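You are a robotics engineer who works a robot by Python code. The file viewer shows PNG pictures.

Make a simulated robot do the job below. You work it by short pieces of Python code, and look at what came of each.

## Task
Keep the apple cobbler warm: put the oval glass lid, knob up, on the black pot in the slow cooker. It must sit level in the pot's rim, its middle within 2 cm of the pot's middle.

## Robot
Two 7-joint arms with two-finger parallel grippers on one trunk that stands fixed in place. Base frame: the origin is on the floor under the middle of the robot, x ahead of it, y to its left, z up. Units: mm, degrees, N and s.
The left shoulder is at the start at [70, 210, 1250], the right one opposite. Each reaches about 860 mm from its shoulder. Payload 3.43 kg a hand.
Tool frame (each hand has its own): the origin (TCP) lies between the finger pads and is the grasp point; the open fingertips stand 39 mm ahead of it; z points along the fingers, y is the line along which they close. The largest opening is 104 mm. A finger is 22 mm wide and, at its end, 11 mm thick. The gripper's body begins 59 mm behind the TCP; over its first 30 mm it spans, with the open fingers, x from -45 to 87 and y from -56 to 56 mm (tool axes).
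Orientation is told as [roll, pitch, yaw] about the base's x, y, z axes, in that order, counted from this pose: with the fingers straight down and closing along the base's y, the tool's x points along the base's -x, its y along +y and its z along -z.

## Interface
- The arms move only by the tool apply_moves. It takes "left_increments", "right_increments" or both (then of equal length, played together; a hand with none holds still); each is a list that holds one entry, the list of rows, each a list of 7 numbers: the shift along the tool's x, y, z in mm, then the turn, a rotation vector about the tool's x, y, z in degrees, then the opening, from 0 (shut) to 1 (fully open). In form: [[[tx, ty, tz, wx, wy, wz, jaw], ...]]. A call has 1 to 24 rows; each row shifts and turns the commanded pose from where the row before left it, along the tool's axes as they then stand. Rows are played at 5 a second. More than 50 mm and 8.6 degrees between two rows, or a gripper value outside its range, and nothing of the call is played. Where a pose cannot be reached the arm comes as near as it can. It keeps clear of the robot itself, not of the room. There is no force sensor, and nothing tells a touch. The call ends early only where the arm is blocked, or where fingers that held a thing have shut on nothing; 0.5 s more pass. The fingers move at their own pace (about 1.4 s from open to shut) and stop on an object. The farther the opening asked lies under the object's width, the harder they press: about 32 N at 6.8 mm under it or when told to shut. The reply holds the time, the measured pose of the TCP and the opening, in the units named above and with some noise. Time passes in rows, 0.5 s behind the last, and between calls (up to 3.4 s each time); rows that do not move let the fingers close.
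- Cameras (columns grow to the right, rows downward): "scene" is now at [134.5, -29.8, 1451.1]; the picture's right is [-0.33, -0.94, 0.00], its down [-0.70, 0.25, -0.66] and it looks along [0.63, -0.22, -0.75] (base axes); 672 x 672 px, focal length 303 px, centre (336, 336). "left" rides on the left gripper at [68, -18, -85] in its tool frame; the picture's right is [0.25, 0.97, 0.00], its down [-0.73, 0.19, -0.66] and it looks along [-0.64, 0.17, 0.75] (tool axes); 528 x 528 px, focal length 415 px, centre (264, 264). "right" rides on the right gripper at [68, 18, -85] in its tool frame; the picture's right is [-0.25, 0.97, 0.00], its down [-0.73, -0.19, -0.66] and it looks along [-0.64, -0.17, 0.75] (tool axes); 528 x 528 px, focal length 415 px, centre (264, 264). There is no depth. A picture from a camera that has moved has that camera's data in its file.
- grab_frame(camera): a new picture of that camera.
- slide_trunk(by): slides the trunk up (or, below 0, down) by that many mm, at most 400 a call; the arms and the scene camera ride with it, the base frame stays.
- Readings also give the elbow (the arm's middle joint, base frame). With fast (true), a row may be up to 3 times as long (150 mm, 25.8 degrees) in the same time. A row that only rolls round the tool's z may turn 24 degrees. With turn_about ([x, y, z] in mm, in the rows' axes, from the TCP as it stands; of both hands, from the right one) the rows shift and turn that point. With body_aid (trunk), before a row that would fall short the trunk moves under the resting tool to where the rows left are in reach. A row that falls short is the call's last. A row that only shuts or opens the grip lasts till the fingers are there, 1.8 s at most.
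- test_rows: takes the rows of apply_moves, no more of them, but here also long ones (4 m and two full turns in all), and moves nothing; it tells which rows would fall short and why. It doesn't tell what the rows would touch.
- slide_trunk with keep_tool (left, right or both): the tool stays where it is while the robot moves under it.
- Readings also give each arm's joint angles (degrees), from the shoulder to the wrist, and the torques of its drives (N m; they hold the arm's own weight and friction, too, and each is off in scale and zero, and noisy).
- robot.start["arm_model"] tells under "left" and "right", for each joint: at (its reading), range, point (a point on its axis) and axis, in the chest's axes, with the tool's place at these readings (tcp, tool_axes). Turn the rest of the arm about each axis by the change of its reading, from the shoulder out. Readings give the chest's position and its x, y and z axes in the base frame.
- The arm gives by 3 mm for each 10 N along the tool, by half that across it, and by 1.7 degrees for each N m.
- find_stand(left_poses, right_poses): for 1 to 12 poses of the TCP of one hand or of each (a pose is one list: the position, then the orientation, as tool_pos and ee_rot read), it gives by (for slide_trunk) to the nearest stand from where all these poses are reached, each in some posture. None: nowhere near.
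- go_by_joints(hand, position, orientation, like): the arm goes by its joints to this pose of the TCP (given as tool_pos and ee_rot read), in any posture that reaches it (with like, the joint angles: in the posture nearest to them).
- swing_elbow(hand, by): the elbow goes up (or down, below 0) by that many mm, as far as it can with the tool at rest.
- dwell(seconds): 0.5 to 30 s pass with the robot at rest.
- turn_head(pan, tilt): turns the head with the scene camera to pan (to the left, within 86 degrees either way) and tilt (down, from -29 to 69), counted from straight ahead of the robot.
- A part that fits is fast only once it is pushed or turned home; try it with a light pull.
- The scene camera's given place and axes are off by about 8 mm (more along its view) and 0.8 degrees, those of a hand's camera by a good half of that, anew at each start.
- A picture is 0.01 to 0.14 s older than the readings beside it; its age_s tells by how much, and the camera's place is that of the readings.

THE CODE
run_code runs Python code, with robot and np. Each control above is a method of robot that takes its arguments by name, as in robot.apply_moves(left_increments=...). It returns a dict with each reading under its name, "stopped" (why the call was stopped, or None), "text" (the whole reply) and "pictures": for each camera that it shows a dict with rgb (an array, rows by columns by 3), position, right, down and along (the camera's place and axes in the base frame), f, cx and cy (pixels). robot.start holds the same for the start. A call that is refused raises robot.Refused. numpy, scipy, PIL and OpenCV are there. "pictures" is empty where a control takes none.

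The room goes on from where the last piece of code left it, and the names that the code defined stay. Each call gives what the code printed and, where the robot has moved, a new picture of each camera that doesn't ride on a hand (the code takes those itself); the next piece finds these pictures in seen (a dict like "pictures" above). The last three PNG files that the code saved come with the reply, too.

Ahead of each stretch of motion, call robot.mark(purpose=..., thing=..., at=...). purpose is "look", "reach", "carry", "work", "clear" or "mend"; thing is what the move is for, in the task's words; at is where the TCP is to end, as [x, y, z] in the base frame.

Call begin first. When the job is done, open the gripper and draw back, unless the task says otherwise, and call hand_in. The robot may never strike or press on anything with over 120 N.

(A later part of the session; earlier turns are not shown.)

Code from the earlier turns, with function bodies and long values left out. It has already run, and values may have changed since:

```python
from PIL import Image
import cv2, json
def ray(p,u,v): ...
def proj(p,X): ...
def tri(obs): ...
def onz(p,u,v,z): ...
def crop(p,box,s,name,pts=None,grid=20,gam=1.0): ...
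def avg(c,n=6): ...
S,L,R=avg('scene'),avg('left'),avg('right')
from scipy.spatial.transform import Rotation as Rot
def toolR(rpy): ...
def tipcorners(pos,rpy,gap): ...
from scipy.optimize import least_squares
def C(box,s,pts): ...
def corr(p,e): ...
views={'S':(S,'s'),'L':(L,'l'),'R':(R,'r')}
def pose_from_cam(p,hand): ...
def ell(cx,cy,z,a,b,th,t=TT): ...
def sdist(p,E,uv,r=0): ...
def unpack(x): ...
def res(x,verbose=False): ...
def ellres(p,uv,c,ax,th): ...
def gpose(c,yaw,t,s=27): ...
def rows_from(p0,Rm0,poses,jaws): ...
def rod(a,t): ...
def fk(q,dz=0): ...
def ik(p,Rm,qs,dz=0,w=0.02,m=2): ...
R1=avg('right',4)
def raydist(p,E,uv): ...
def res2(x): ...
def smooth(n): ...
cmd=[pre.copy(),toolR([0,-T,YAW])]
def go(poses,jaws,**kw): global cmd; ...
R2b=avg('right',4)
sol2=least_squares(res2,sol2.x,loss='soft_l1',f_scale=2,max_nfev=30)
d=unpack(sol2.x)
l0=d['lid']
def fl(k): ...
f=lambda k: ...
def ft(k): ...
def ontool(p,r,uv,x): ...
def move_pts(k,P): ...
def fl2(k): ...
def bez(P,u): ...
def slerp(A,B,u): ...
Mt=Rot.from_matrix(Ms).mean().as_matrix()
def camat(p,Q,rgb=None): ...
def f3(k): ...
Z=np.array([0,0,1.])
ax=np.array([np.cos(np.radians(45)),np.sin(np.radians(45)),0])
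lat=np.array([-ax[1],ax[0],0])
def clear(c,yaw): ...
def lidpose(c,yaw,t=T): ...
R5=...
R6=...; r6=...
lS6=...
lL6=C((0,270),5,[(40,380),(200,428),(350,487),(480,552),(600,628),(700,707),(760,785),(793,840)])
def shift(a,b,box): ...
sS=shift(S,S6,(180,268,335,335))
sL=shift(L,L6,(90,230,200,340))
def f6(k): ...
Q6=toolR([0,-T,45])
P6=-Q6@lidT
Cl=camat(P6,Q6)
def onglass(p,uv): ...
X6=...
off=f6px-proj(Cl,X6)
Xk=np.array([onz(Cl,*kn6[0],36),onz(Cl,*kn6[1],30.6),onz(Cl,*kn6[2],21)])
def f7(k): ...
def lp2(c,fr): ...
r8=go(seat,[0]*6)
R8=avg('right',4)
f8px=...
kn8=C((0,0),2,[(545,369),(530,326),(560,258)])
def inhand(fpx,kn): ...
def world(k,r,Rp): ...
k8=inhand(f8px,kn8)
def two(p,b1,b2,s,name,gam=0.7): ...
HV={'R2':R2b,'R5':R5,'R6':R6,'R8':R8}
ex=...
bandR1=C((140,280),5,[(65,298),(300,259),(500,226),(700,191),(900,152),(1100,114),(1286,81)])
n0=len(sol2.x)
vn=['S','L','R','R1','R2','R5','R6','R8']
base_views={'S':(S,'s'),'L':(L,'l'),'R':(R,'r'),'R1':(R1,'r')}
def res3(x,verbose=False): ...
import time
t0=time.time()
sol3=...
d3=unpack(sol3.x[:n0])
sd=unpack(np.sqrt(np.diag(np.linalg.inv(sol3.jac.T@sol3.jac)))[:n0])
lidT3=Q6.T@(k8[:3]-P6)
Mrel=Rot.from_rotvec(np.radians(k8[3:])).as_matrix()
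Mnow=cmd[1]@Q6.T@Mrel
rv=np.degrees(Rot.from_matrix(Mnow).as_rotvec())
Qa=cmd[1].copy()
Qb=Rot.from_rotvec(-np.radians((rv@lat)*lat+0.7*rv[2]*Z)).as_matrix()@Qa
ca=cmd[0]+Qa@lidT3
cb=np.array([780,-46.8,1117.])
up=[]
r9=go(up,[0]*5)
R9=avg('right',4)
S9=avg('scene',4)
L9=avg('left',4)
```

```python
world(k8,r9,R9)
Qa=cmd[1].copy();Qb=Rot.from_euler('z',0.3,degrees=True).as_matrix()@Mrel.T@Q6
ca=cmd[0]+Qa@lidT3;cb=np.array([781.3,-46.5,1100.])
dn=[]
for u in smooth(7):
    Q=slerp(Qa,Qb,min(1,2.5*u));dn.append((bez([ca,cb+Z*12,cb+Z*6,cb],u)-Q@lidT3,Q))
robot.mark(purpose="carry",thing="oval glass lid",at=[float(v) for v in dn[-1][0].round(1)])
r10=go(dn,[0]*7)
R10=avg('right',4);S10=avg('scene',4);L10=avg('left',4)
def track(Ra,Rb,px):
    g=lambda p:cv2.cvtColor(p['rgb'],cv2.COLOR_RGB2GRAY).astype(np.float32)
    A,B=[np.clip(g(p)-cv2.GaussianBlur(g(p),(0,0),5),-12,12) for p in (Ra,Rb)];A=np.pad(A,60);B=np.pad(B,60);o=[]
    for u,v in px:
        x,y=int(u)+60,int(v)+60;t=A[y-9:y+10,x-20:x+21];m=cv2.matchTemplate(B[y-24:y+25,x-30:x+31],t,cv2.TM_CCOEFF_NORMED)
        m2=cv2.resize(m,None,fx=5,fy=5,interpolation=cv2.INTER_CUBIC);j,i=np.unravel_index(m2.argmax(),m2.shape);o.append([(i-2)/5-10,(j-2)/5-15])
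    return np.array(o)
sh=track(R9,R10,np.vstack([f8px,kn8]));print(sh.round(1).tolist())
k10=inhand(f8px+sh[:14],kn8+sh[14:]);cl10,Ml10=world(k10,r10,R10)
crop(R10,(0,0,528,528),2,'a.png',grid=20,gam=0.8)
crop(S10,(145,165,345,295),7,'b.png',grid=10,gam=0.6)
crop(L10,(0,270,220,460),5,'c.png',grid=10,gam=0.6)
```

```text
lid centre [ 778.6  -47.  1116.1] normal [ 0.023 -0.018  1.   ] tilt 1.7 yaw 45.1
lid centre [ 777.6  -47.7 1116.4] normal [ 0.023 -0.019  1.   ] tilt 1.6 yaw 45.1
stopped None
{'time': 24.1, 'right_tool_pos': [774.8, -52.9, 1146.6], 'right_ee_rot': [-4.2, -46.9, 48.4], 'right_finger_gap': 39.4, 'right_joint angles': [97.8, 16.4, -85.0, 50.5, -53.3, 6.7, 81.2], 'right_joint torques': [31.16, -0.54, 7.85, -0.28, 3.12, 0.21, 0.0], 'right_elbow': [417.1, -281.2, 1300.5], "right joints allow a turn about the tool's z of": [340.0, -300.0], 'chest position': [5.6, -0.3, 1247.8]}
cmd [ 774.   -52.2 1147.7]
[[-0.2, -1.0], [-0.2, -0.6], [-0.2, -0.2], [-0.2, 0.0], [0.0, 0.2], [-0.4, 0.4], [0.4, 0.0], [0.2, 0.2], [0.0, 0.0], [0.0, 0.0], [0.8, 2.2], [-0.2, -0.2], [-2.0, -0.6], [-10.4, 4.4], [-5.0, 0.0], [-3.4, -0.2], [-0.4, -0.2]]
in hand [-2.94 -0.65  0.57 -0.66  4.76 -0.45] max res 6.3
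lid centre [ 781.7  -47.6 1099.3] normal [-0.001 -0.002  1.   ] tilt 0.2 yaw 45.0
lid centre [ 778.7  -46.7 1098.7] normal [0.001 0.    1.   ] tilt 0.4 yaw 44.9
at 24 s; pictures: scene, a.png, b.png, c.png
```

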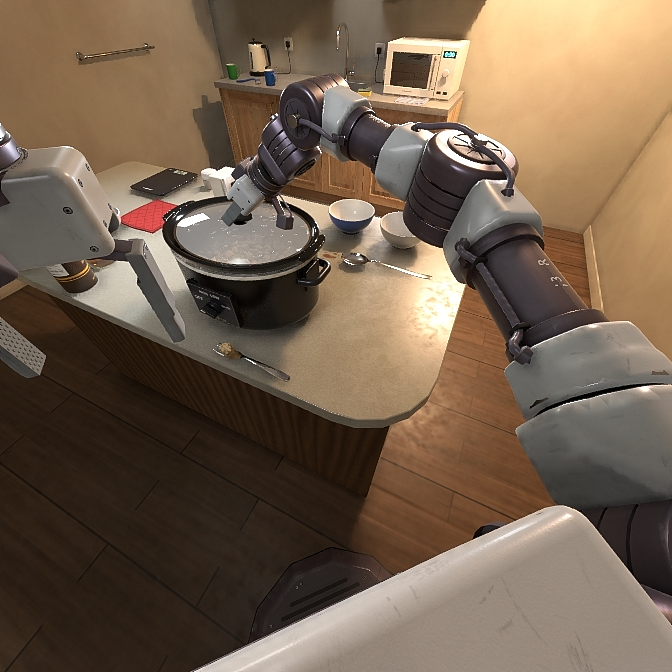

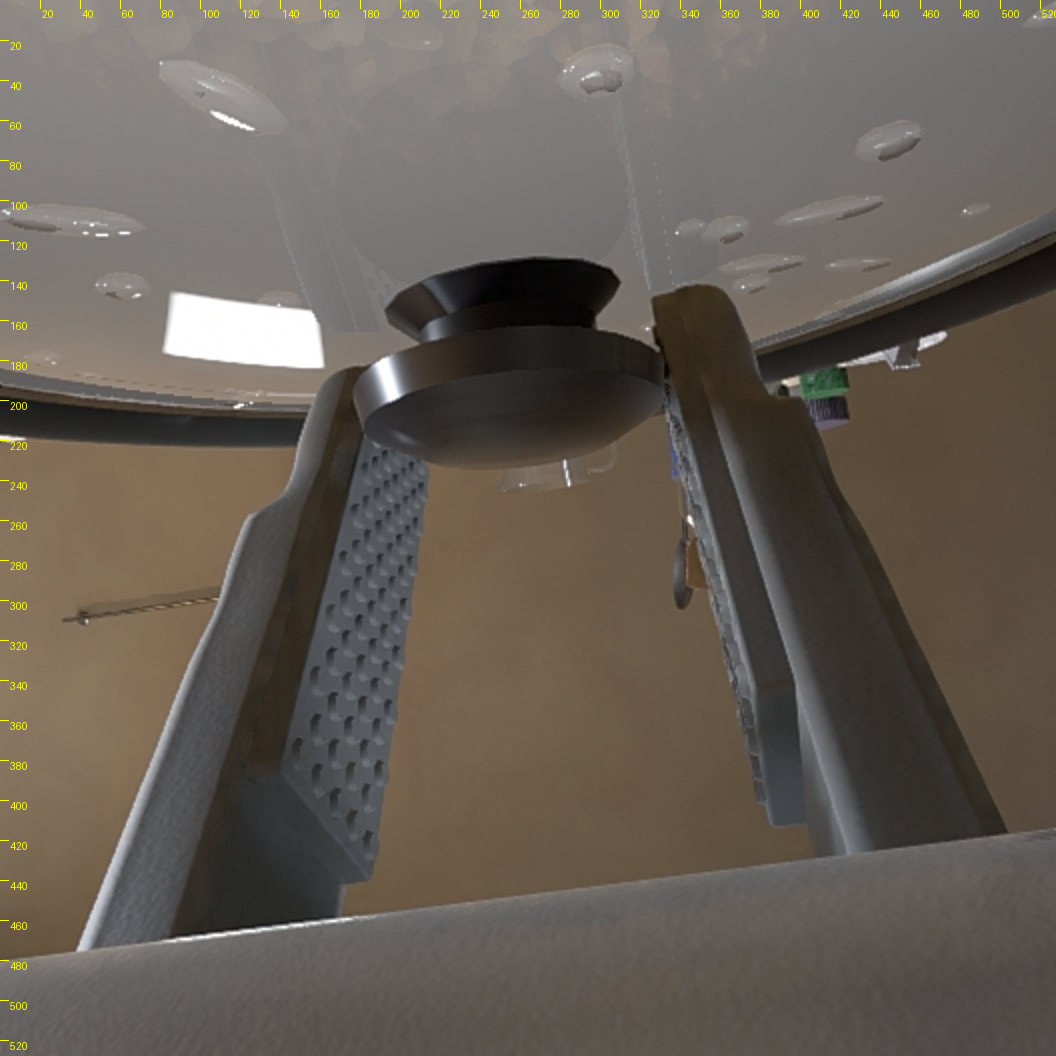

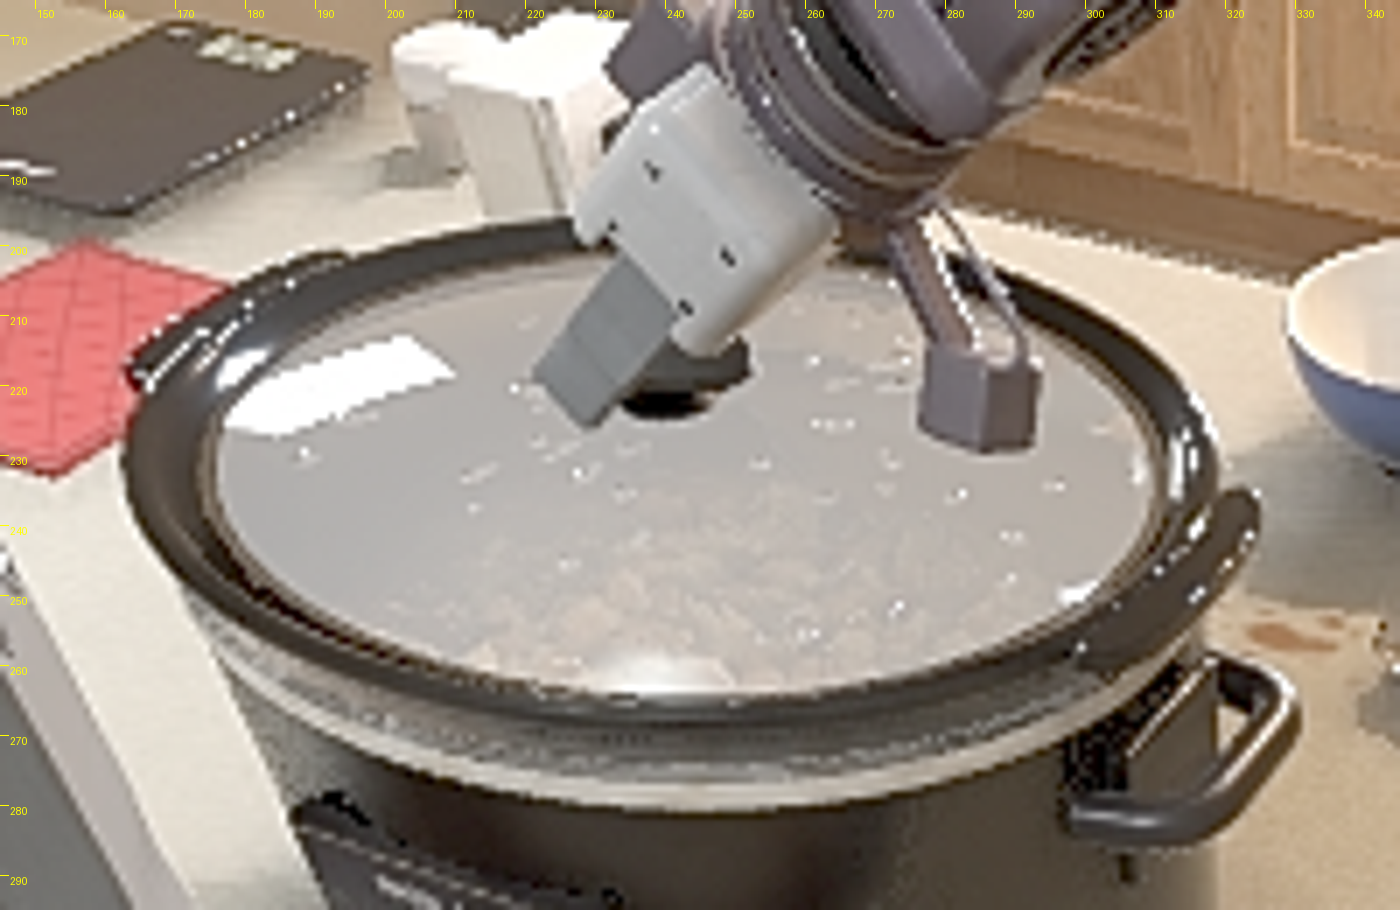

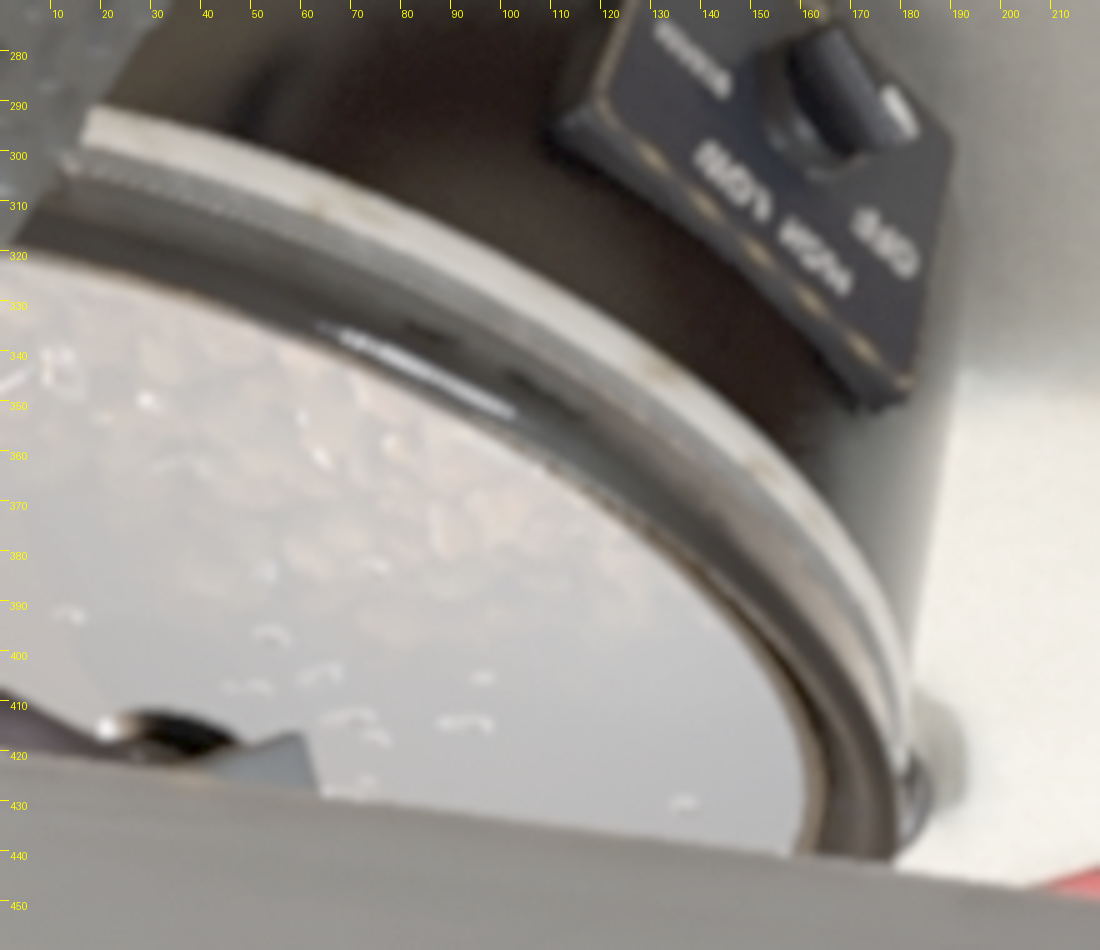

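```python
p=cmd[0].copy();Q=cmd[1].copy()
dn=[(p-Z*5.5*u,Q) for u in (0.4,0.8,1)]
robot.mark(purpose="carry",thing="oval glass lid",at=[float(v) for v in dn[-1][0].round(1)])
r11=go(dn,[0]*3)
R11=avg('right',4);S11=avg('scene',4);L11=avg('left',4)
sh2=track(R9,R11,np.vstack([f8px,kn8]));print(sh2.round(1).tolist())
k11=inhand(f8px+sh2[:14],kn8+sh2[14:]);cl11,Ml11=world(k11,r11,R11)
crop(R11,(0,0,528,528),2,'a.png',grid=20,gam=0.8)
crop(S11,(145,165,345,295),7,'b.png',grid=10,gam=0.6)
crop(L11,(0,270,220,460),5,'c.png',grid=10,gam=0.6)
```

```text
stopped None
{'time': 25.1, 'right_tool_pos': [772.7, -52.7, 1147.6], 'right_ee_rot': [-4.4, -47.1, 48.3], 'right_finger_gap': 39.4, 'right_joint angles': [98.6, 16.8, -88.0, 51.5, -51.1, 8.1, 83.2], 'right_joint torques': [24.16, 0.64, 5.14, 0.06, 0.86, -0.02, -0.01], 'right_elbow': [414.2, -282.0, 1298.3], "right joints allow a turn about the tool's z of": [340.0, -300.0], 'chest position': [4.7, 1.2, 1248.8]}
cmd [ 774.   -52.2 1142.2]
[[-0.6, 0.0], [0.0, 0.2], [0.0, 0.0], [-0.2, 0.0], [-0.2, 0.0], [-0.2, 0.0], [-0.2, 0.0], [0.0, 0.0], [0.0, 0.0], [0.0, 0.0], [0.8, 2.0], [0.0, 0.0], [-0.6, 0.0], [-10.4, 4.0], [2.8, 0.0], [-0.2, 0.2], [-0.2, 0.0]]
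in hand [-2.88 -0.57  0.48 -0.74  4.91 -0.38] max res 7.2
lid centre [ 779.8  -47.3 1100.2] normal [-0.003 -0.002  1.   ] tilt 0.2 yaw 44.8
lid centre [ 779.   -46.9 1100.1] normal [-0.003 -0.002  1.   ] tilt 0.4 yaw 45.0
at 25 s; pictures: scene, a.png, b.png, c.png
```

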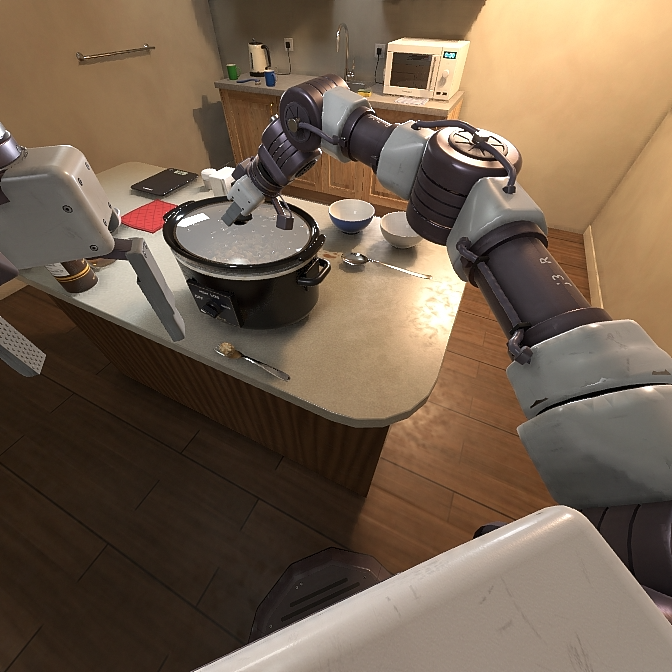

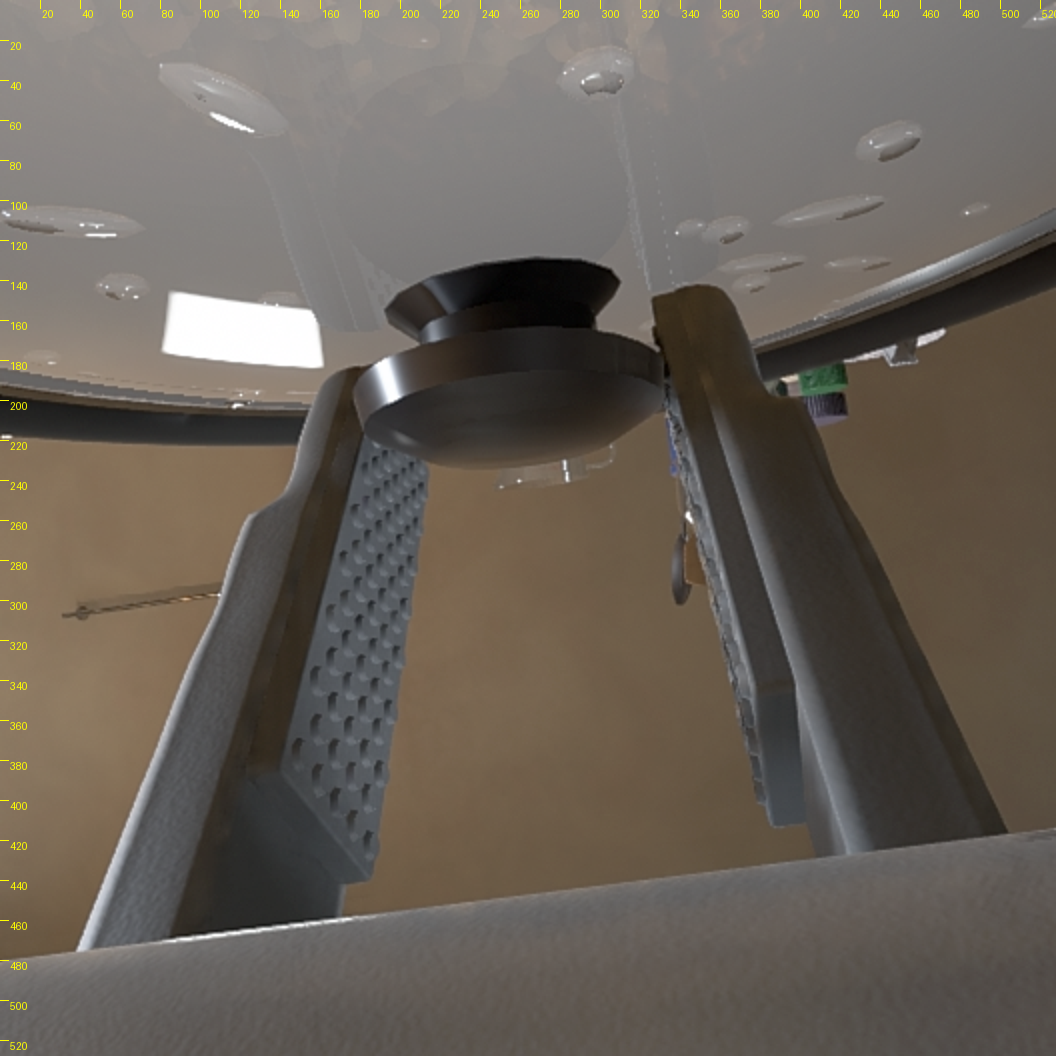

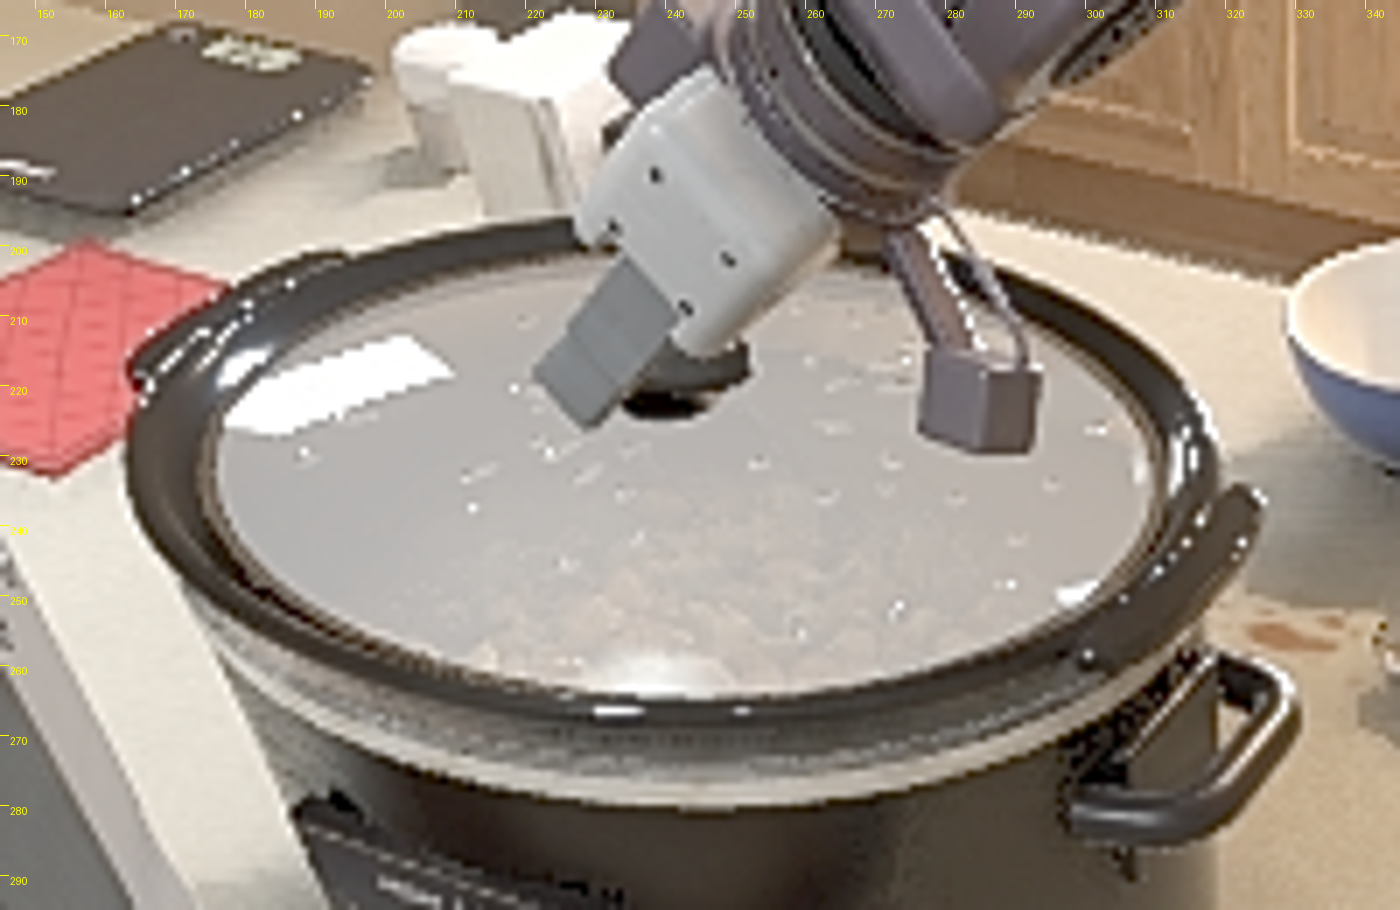

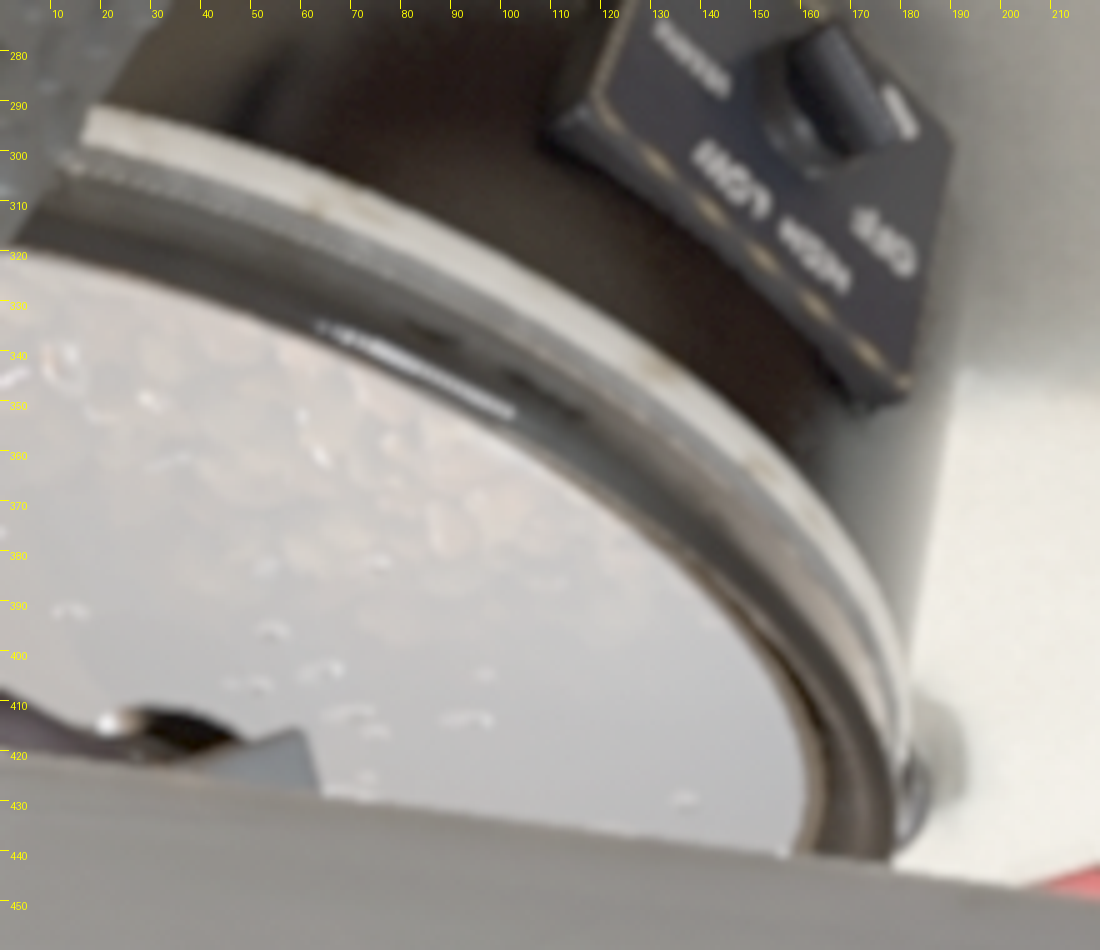

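```python
p=cmd[0].copy();Q=cmd[1].copy();zt=Q[:,2]
rel=[(p+Z*3.5,Q),(p+Z*5-zt*1,Q),(p+Z*6-zt*4,Q)];jw=[0.45,0.56,0.68]
pa=rel[-1][0];pe=np.array([600.,-225,1275])
ret=[(bez([pa,pa-zt*45+Z*35,pe],u),Q) for u in smooth(11)]
jw+= [0.78,0.9]+[1.0]*9
rows=rows_from(cmd[0],cmd[1],rel+ret,jw);print(np.linalg.norm(np.array(rows)[:,:3],axis=1).round(0))
tx=robot.test_rows(right_increments=[rows])['text'];print(tx)
if tx.startswith('every'):
    robot.mark(purpose="clear",thing="oval glass lid",at=[float(v) for v in pe])
    r12=go(rel+ret,jw)
    R12=avg('right',4);S12=avg('scene',4);L12=avg('left',4)
    C12=corr(R12,d['r']);VS12=corr(S12,d['s'])
    E=ell(778.8,-47.3,1099,l0[3]+1,l0[4]+1,44.5)
    crop(R12,(0,0,528,300),3,'a.png',grid=20,gam=0.7,pts=[(proj(C12,E[::8]),(0,255,0))])
    crop(S12,(145,165,345,335),6,'b.png',grid=10,gam=0.6,pts=[(proj(VS12,E[::8]),(0,255,0)),(proj(VS12,[778.8,-47.3,1133]),(255,0,0))])
    crop(L12,(0,270,220,460),5,'c.png',grid=10,gam=0.6)
```

```text
[ 4.  2.  4.  3.  9. 16. 23. 31. 39. 43. 43. 37. 25.  9.]
every row is in reach
stopped None
{'time': 29.1, 'right_tool_pos': [600.3, -226.0, 1274.8], 'right_ee_rot': [-4.7, -46.9, 48.6], 'right_finger_gap': 104.2, 'right_joint angles': [111.1, 52.8, -75.0, 95.8, -72.3, 11.8, 95.9], 'right_joint torques': [17.68, -3.86, 7.01, -1.17, 1.81, -0.21, 0.02], 'right_elbow': [284.3, -475.4, 1343.9], "right joints allow a turn about the tool's z of": [80.0, -280.0], 'chest position': [4.1, -1.2, 1250.4]}
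cmd [ 600. -225. 1275.]
at 29 s; pictures: scene, a.png, b.png, c.png
```

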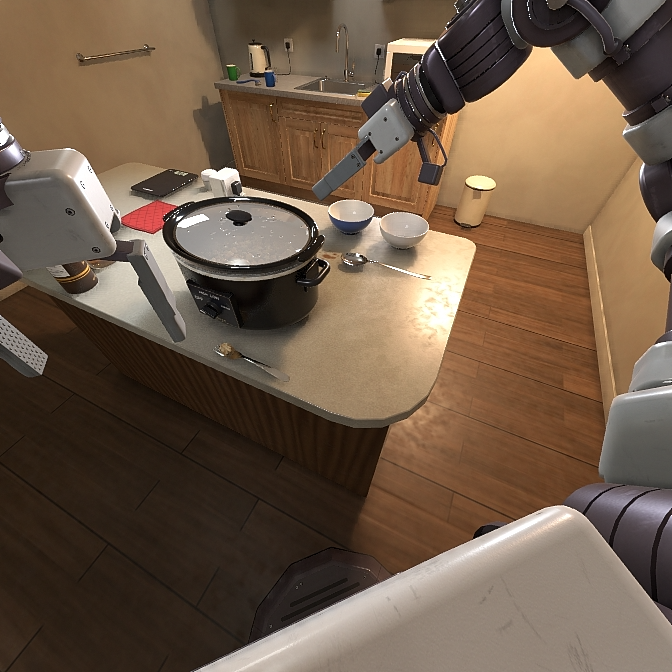

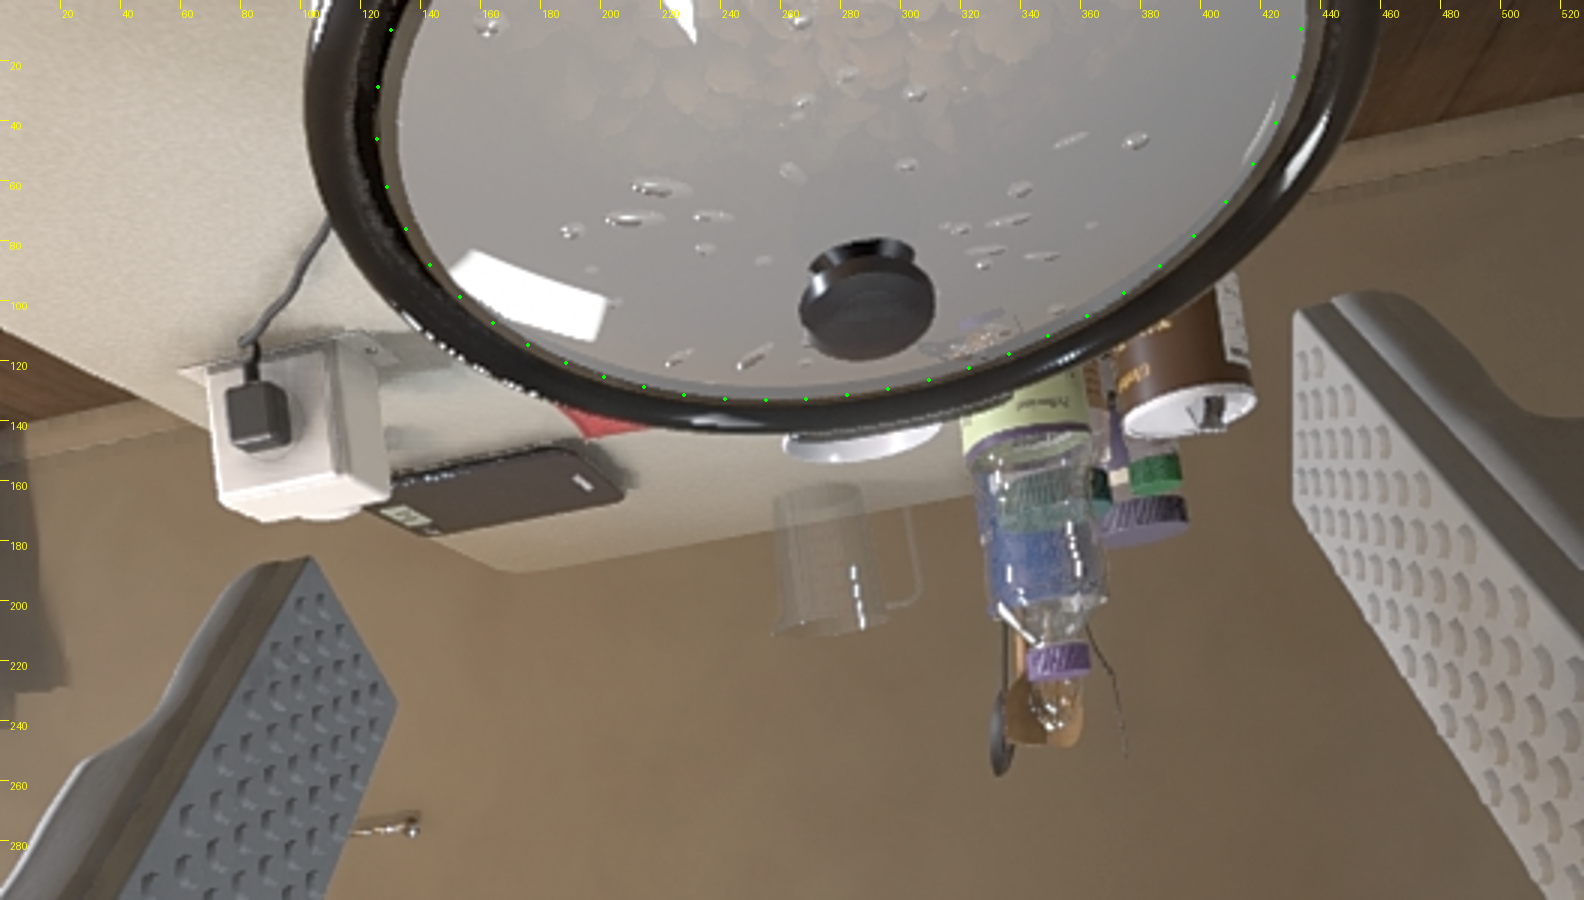

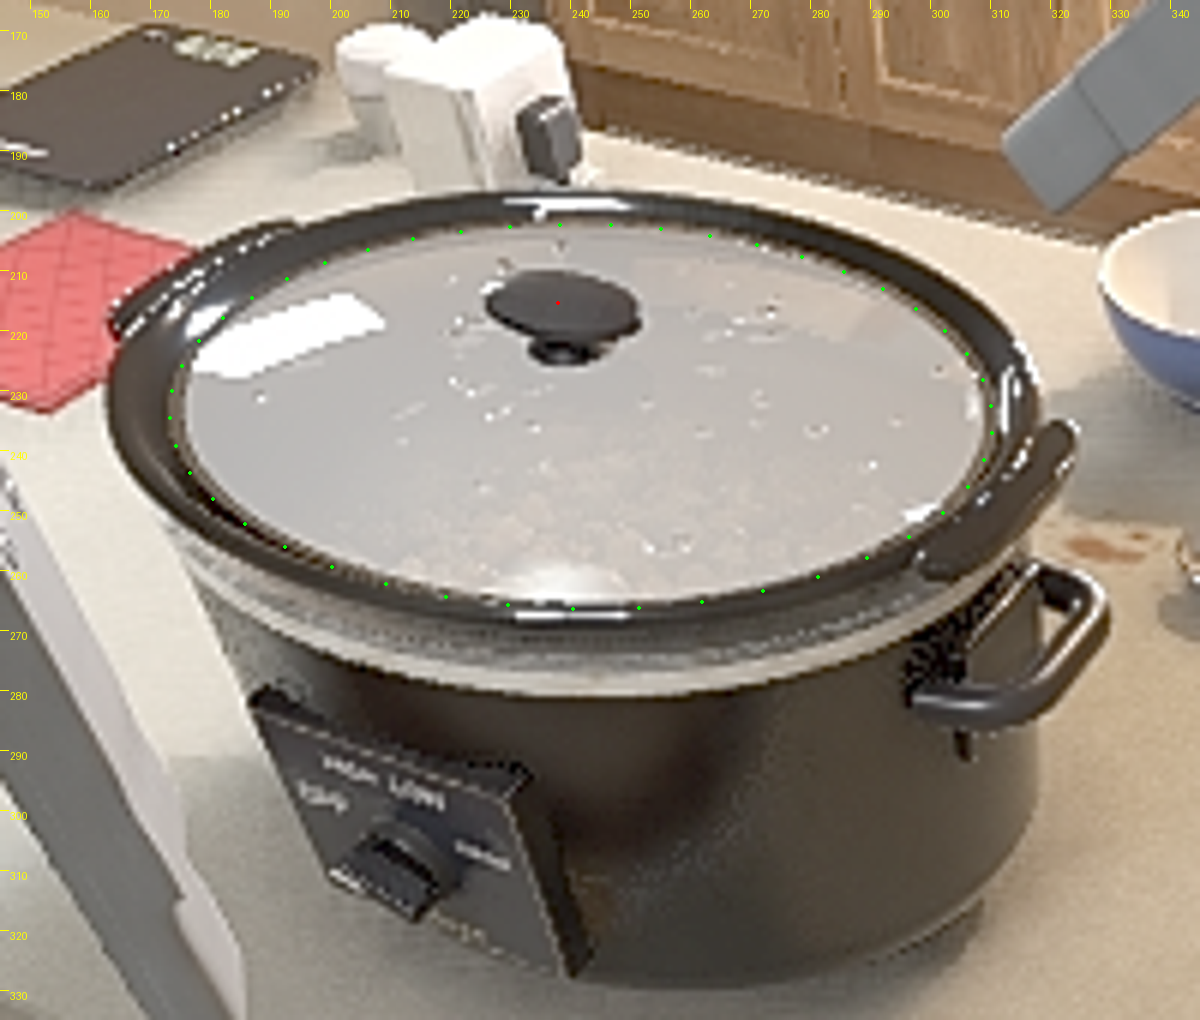

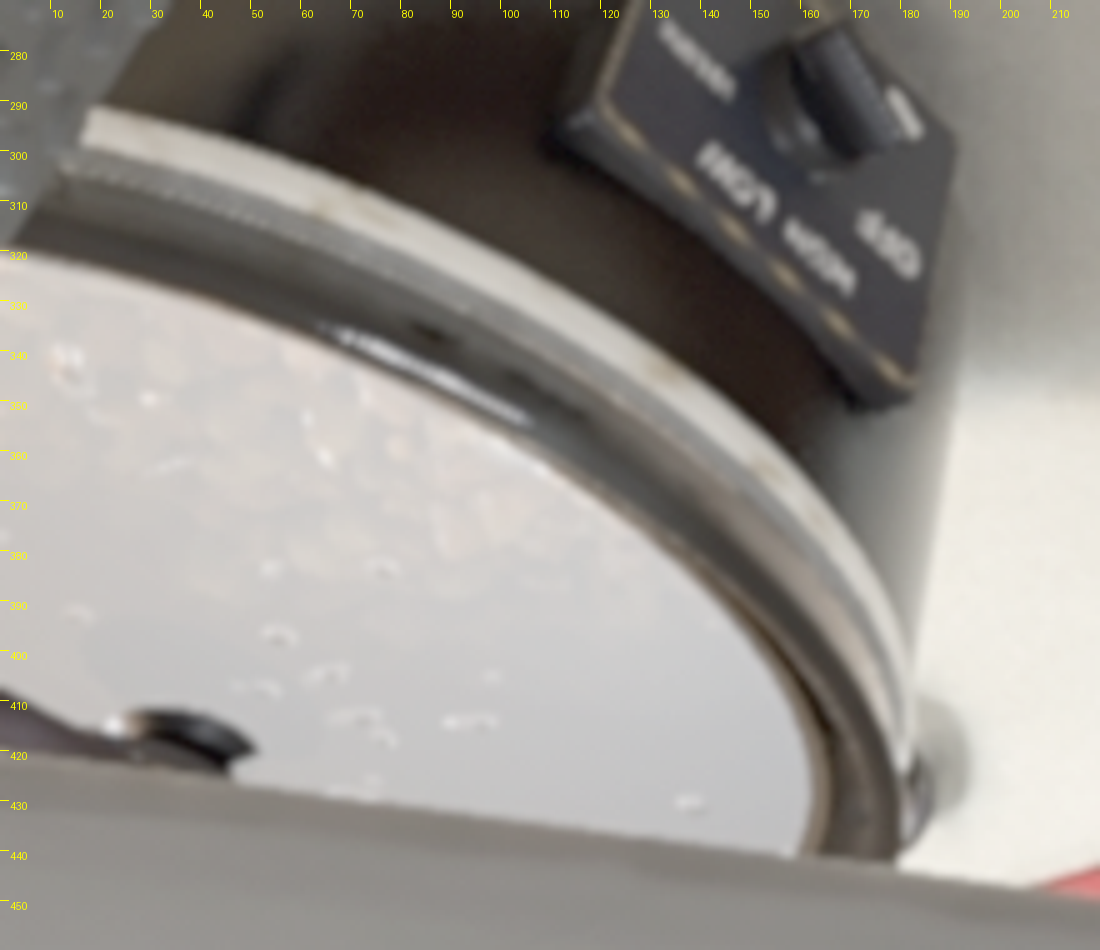

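Request:
hand_in()

```text
Handed in.
```

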